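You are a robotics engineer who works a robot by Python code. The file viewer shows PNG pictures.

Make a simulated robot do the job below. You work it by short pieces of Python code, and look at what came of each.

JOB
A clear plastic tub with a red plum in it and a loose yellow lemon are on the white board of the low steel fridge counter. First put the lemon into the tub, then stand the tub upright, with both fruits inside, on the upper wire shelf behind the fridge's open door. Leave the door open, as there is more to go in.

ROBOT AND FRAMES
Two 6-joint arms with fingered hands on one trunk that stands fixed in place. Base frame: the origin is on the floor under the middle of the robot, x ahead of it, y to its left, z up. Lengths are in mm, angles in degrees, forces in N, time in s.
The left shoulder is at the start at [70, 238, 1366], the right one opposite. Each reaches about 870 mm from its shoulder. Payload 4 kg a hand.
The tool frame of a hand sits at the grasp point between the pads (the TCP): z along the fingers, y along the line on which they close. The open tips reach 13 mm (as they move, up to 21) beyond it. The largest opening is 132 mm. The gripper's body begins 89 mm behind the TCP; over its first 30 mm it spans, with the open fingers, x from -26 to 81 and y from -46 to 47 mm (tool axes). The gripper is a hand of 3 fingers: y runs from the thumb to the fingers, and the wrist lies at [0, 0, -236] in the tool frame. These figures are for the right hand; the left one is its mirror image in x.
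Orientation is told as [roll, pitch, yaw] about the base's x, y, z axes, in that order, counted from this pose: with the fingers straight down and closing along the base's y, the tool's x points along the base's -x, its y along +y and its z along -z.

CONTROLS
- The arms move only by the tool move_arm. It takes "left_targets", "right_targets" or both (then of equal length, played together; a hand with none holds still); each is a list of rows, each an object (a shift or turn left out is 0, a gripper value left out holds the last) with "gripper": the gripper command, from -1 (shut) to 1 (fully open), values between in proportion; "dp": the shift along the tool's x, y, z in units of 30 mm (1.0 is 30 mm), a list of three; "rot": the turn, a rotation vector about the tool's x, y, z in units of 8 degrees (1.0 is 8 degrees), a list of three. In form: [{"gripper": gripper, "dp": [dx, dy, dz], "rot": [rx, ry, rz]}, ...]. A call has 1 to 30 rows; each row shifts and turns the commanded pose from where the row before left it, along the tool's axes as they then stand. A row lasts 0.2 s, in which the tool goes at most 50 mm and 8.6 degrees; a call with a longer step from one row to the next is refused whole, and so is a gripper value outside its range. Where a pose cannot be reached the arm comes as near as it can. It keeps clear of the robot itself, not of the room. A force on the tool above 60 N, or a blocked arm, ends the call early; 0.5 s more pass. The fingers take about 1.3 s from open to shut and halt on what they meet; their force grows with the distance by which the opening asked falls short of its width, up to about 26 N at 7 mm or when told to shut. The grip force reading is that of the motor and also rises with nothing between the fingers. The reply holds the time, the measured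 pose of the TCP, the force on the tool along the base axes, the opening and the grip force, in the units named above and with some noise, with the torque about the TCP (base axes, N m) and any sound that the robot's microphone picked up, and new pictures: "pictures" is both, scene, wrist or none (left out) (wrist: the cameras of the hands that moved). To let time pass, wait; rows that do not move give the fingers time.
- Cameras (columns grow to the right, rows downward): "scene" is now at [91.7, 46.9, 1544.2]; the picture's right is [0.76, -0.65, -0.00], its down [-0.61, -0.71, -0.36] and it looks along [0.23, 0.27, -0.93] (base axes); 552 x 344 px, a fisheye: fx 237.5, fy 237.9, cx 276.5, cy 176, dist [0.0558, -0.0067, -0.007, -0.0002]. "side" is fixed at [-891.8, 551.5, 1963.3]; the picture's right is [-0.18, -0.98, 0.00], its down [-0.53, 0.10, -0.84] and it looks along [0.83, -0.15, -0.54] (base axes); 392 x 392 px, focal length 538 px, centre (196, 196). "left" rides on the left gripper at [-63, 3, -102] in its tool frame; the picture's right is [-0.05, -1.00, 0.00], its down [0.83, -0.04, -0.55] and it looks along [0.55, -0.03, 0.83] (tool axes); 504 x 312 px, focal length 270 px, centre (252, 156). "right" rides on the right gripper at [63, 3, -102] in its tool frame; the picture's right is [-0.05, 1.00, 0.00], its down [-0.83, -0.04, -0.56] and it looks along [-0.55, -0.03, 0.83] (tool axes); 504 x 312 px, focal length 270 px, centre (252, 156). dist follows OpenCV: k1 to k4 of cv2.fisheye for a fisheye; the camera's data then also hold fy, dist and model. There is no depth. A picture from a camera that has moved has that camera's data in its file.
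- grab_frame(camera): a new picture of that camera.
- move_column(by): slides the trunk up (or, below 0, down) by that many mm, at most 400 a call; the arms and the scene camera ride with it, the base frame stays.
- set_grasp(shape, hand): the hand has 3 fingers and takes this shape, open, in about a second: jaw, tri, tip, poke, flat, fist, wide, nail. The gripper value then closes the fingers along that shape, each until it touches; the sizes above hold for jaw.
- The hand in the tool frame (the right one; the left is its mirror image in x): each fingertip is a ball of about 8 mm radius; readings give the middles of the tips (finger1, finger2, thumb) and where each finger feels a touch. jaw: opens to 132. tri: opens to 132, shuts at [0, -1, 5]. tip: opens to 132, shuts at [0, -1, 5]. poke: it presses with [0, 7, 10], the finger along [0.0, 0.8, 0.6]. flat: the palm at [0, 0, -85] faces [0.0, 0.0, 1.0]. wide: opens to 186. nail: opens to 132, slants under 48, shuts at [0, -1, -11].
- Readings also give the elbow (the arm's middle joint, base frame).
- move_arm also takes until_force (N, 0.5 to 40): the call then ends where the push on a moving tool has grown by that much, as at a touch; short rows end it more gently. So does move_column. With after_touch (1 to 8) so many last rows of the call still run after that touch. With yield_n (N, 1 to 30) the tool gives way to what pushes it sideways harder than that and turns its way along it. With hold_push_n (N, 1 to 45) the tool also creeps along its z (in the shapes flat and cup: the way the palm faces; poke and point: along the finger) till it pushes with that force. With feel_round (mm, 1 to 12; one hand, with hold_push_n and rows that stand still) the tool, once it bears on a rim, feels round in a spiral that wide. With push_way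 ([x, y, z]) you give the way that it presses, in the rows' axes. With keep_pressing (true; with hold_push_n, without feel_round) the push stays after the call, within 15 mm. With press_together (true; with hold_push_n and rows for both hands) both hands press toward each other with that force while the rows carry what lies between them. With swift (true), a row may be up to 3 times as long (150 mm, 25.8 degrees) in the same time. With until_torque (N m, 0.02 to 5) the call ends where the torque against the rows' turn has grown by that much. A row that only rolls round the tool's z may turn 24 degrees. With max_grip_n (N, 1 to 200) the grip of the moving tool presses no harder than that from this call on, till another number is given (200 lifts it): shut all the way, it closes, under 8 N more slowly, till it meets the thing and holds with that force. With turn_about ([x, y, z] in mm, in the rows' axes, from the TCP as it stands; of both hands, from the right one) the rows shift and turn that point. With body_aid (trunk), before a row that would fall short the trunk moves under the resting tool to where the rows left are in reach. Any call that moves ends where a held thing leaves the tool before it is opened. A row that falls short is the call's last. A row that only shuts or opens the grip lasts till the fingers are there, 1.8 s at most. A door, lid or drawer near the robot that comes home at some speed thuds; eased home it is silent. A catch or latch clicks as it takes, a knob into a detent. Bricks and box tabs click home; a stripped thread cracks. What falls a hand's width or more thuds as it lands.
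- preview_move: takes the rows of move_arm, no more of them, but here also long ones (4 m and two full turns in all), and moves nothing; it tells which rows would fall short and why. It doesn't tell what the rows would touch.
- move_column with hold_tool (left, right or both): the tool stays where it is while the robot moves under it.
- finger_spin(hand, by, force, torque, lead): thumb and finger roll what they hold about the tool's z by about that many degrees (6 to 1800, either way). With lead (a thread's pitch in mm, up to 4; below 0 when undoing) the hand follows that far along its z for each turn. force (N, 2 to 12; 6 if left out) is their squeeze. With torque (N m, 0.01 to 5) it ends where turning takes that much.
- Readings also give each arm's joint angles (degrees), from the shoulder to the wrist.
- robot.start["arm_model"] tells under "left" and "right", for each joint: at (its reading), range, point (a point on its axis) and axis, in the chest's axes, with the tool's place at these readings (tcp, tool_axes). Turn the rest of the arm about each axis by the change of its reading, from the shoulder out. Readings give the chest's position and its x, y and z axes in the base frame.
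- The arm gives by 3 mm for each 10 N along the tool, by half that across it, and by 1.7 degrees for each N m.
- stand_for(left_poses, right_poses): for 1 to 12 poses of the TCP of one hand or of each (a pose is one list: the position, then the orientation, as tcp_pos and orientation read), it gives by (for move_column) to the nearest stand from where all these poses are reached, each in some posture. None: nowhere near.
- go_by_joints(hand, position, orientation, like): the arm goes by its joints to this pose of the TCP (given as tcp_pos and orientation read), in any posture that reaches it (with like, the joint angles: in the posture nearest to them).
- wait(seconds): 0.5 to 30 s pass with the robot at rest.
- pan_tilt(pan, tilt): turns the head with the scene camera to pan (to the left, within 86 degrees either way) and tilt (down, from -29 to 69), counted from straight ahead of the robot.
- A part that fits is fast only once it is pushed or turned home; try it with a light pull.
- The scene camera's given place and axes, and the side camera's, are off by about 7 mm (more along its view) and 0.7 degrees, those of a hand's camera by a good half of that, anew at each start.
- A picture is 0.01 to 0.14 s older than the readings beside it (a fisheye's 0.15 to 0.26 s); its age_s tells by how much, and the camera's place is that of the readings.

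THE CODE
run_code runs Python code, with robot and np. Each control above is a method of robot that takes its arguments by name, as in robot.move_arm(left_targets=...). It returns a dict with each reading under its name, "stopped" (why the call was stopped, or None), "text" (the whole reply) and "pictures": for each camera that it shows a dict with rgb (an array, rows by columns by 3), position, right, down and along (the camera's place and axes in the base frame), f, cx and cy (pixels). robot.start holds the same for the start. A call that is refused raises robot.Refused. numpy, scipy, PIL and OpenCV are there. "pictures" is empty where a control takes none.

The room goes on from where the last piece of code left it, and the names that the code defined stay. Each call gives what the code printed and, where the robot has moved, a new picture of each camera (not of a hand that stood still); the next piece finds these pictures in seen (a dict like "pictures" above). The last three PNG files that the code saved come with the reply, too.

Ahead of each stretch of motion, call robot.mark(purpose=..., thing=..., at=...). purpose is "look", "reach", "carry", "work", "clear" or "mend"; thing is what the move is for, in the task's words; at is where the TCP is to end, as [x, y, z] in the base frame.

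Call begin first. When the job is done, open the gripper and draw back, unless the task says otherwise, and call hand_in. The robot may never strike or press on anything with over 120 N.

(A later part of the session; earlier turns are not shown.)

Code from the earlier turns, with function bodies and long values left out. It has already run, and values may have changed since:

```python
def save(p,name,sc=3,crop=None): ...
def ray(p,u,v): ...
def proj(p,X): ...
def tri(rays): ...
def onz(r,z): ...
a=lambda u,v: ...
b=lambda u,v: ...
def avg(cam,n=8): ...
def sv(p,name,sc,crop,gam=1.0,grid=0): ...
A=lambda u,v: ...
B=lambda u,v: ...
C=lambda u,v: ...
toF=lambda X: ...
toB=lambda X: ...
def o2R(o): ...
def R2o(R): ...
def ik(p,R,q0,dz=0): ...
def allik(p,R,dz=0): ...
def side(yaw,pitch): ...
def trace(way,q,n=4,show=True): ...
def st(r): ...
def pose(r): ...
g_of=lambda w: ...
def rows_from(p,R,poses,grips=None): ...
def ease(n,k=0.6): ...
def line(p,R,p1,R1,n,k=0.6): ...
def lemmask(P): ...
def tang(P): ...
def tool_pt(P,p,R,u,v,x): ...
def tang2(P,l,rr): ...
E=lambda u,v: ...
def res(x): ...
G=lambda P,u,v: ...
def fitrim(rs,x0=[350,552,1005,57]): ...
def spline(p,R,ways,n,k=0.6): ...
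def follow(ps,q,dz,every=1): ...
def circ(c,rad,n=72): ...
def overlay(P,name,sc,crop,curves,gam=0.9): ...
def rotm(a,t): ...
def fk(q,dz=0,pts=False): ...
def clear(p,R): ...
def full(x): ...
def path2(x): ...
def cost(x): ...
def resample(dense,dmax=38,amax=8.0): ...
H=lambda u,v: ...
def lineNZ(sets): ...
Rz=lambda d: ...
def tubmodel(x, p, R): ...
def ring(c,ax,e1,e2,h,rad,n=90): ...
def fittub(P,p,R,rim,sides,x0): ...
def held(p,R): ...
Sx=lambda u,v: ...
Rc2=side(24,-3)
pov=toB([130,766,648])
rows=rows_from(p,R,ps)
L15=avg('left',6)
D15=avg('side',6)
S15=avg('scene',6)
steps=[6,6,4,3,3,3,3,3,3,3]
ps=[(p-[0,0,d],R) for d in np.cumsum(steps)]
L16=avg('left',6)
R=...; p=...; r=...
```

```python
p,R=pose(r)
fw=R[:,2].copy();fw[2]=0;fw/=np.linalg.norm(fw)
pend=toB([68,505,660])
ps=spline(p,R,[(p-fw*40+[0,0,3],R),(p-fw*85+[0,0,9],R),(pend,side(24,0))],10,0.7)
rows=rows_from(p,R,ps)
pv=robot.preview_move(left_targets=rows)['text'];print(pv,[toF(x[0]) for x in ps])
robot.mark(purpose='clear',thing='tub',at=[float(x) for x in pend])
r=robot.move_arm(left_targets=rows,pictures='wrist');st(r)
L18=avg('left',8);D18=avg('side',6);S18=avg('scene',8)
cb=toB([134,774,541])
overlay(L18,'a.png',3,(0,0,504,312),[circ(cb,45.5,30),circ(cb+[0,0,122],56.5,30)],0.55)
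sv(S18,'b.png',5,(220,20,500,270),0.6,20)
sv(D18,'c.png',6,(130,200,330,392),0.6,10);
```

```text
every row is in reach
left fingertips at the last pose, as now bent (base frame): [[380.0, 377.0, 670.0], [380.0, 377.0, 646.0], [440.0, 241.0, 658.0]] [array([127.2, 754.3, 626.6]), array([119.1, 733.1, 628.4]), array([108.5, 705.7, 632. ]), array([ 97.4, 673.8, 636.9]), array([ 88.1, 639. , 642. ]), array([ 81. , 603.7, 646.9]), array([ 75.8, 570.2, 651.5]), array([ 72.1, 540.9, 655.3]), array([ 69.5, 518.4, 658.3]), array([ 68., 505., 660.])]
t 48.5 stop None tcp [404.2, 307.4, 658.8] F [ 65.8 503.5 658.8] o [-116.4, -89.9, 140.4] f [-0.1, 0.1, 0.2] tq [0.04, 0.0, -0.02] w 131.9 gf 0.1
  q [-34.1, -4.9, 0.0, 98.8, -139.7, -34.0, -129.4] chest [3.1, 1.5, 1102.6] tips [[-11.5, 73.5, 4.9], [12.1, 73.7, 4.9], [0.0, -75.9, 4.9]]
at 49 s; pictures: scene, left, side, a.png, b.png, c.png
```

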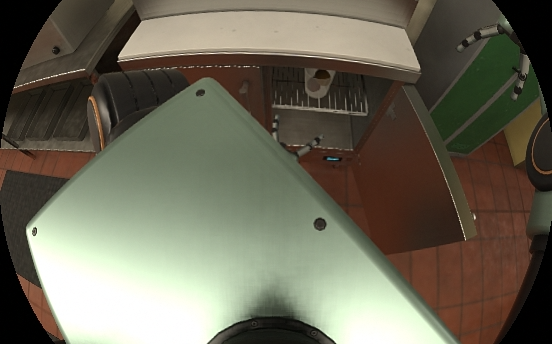

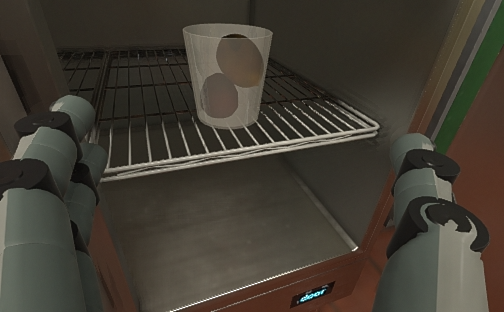

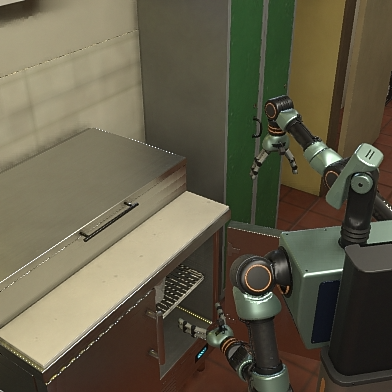

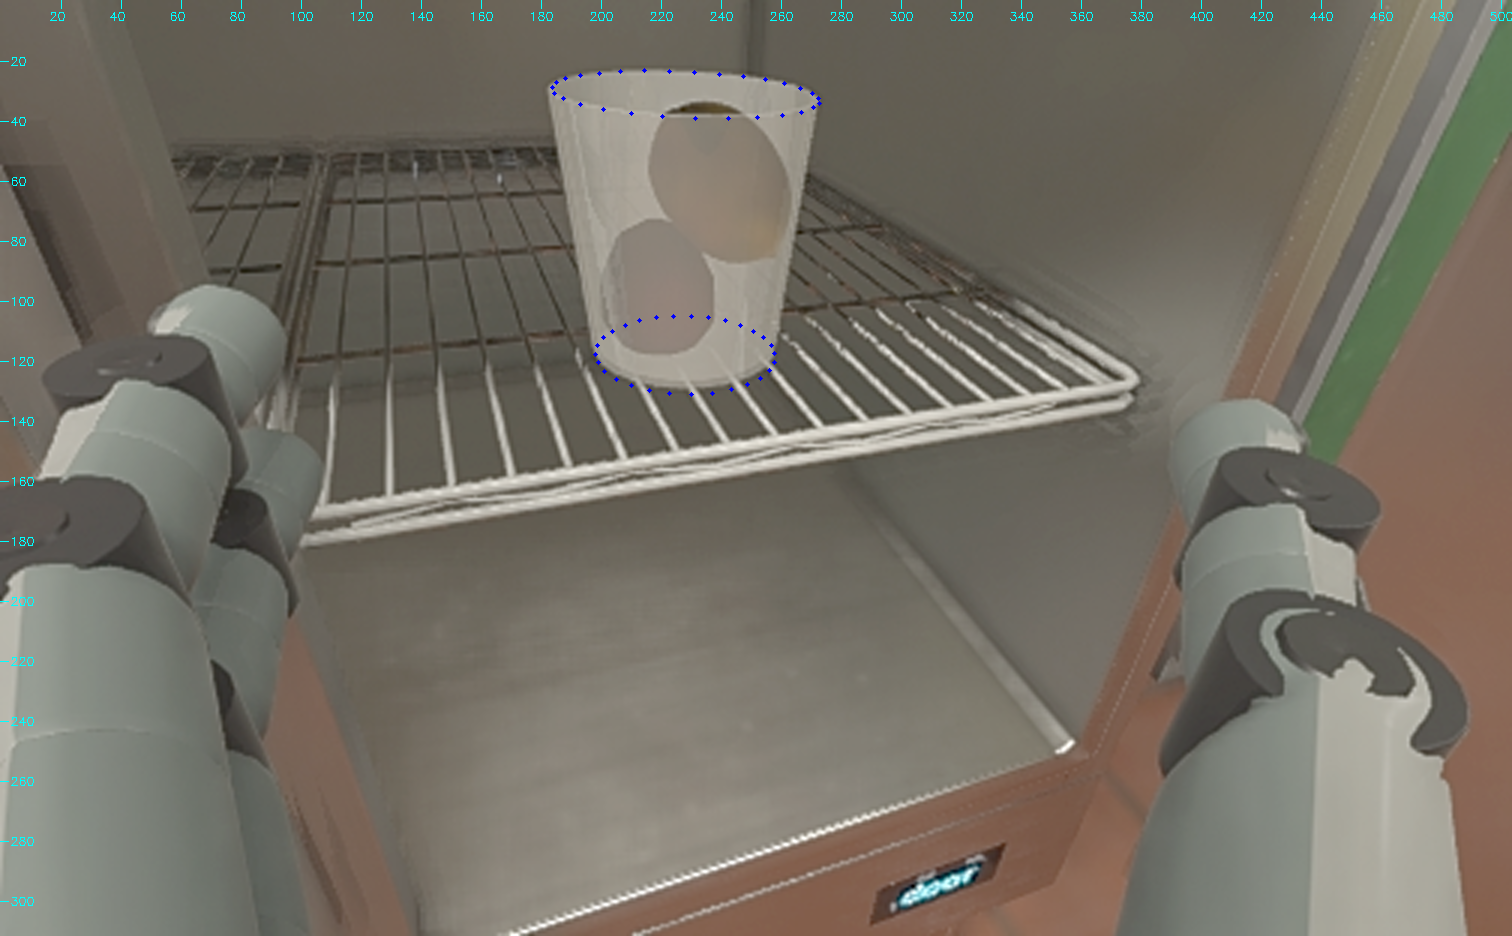

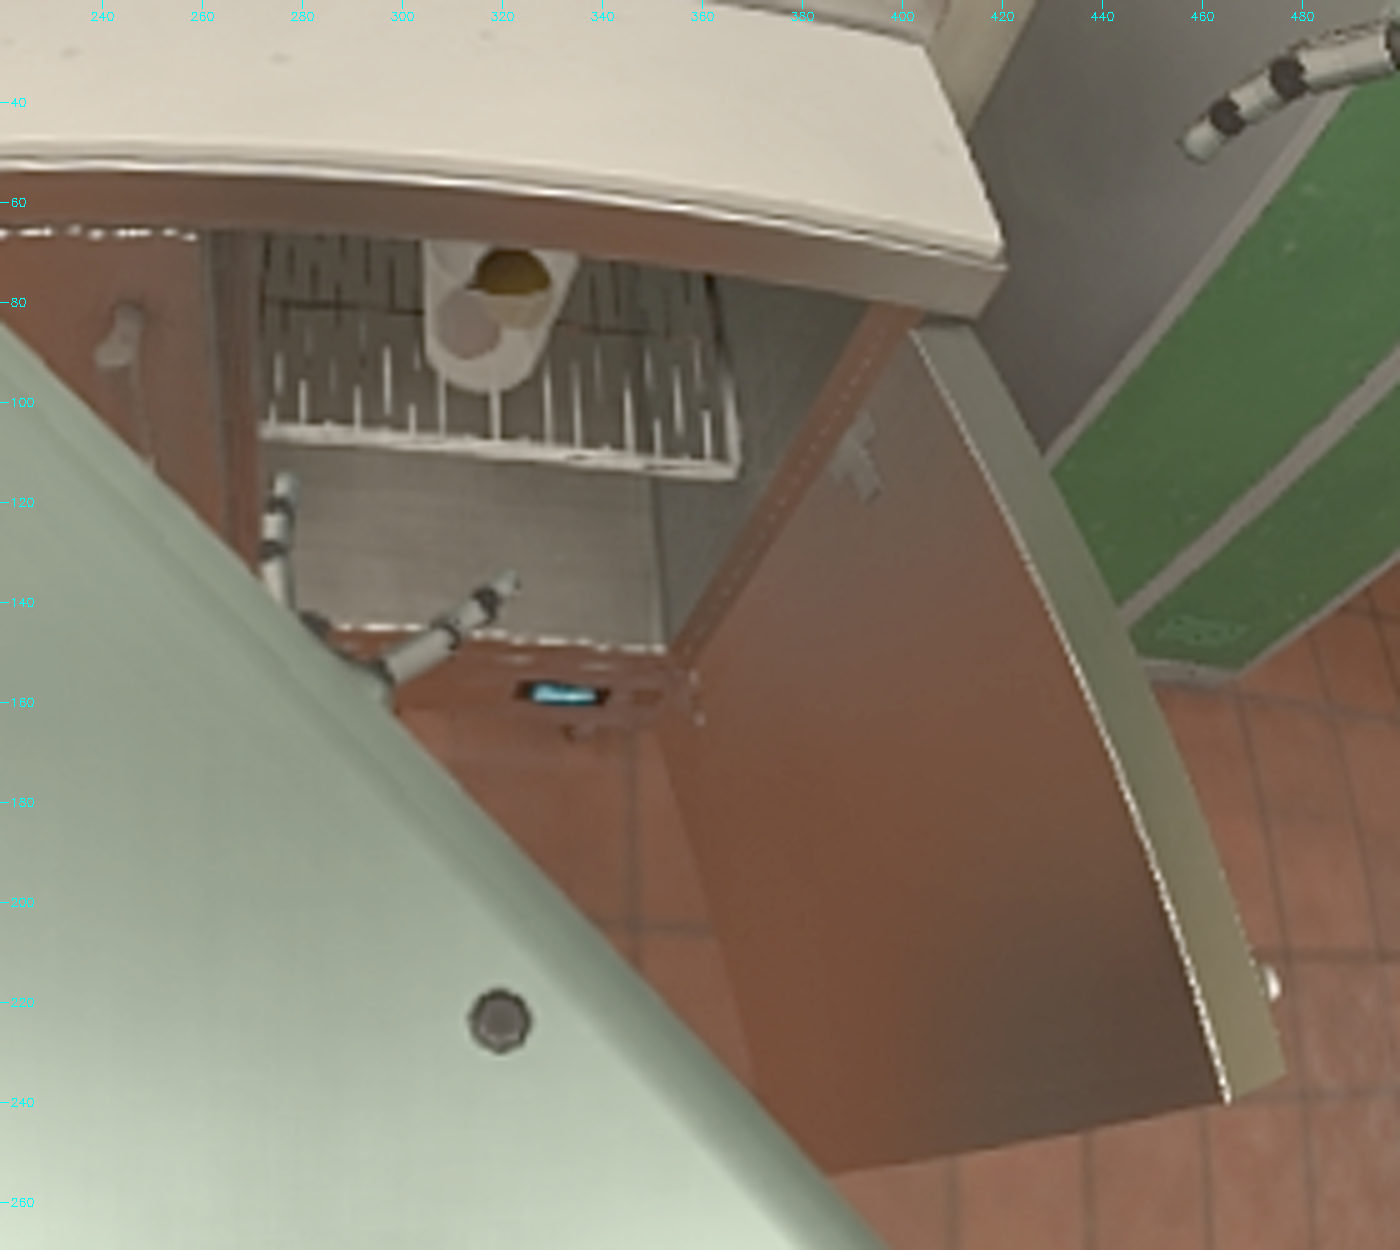

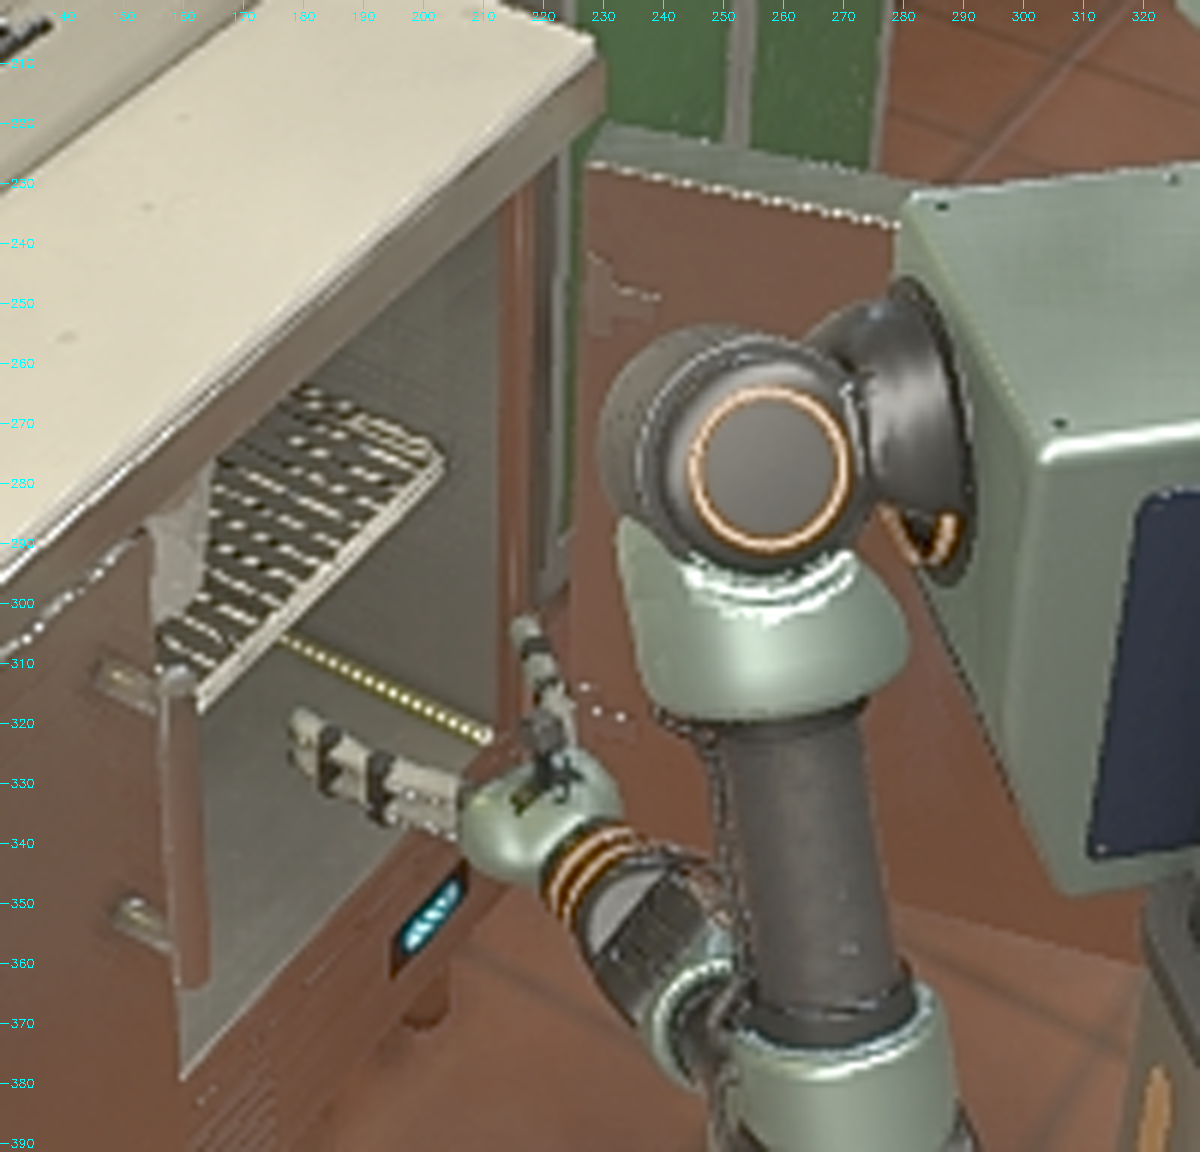

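Request:
hand_in()

```text
Handed in.
```

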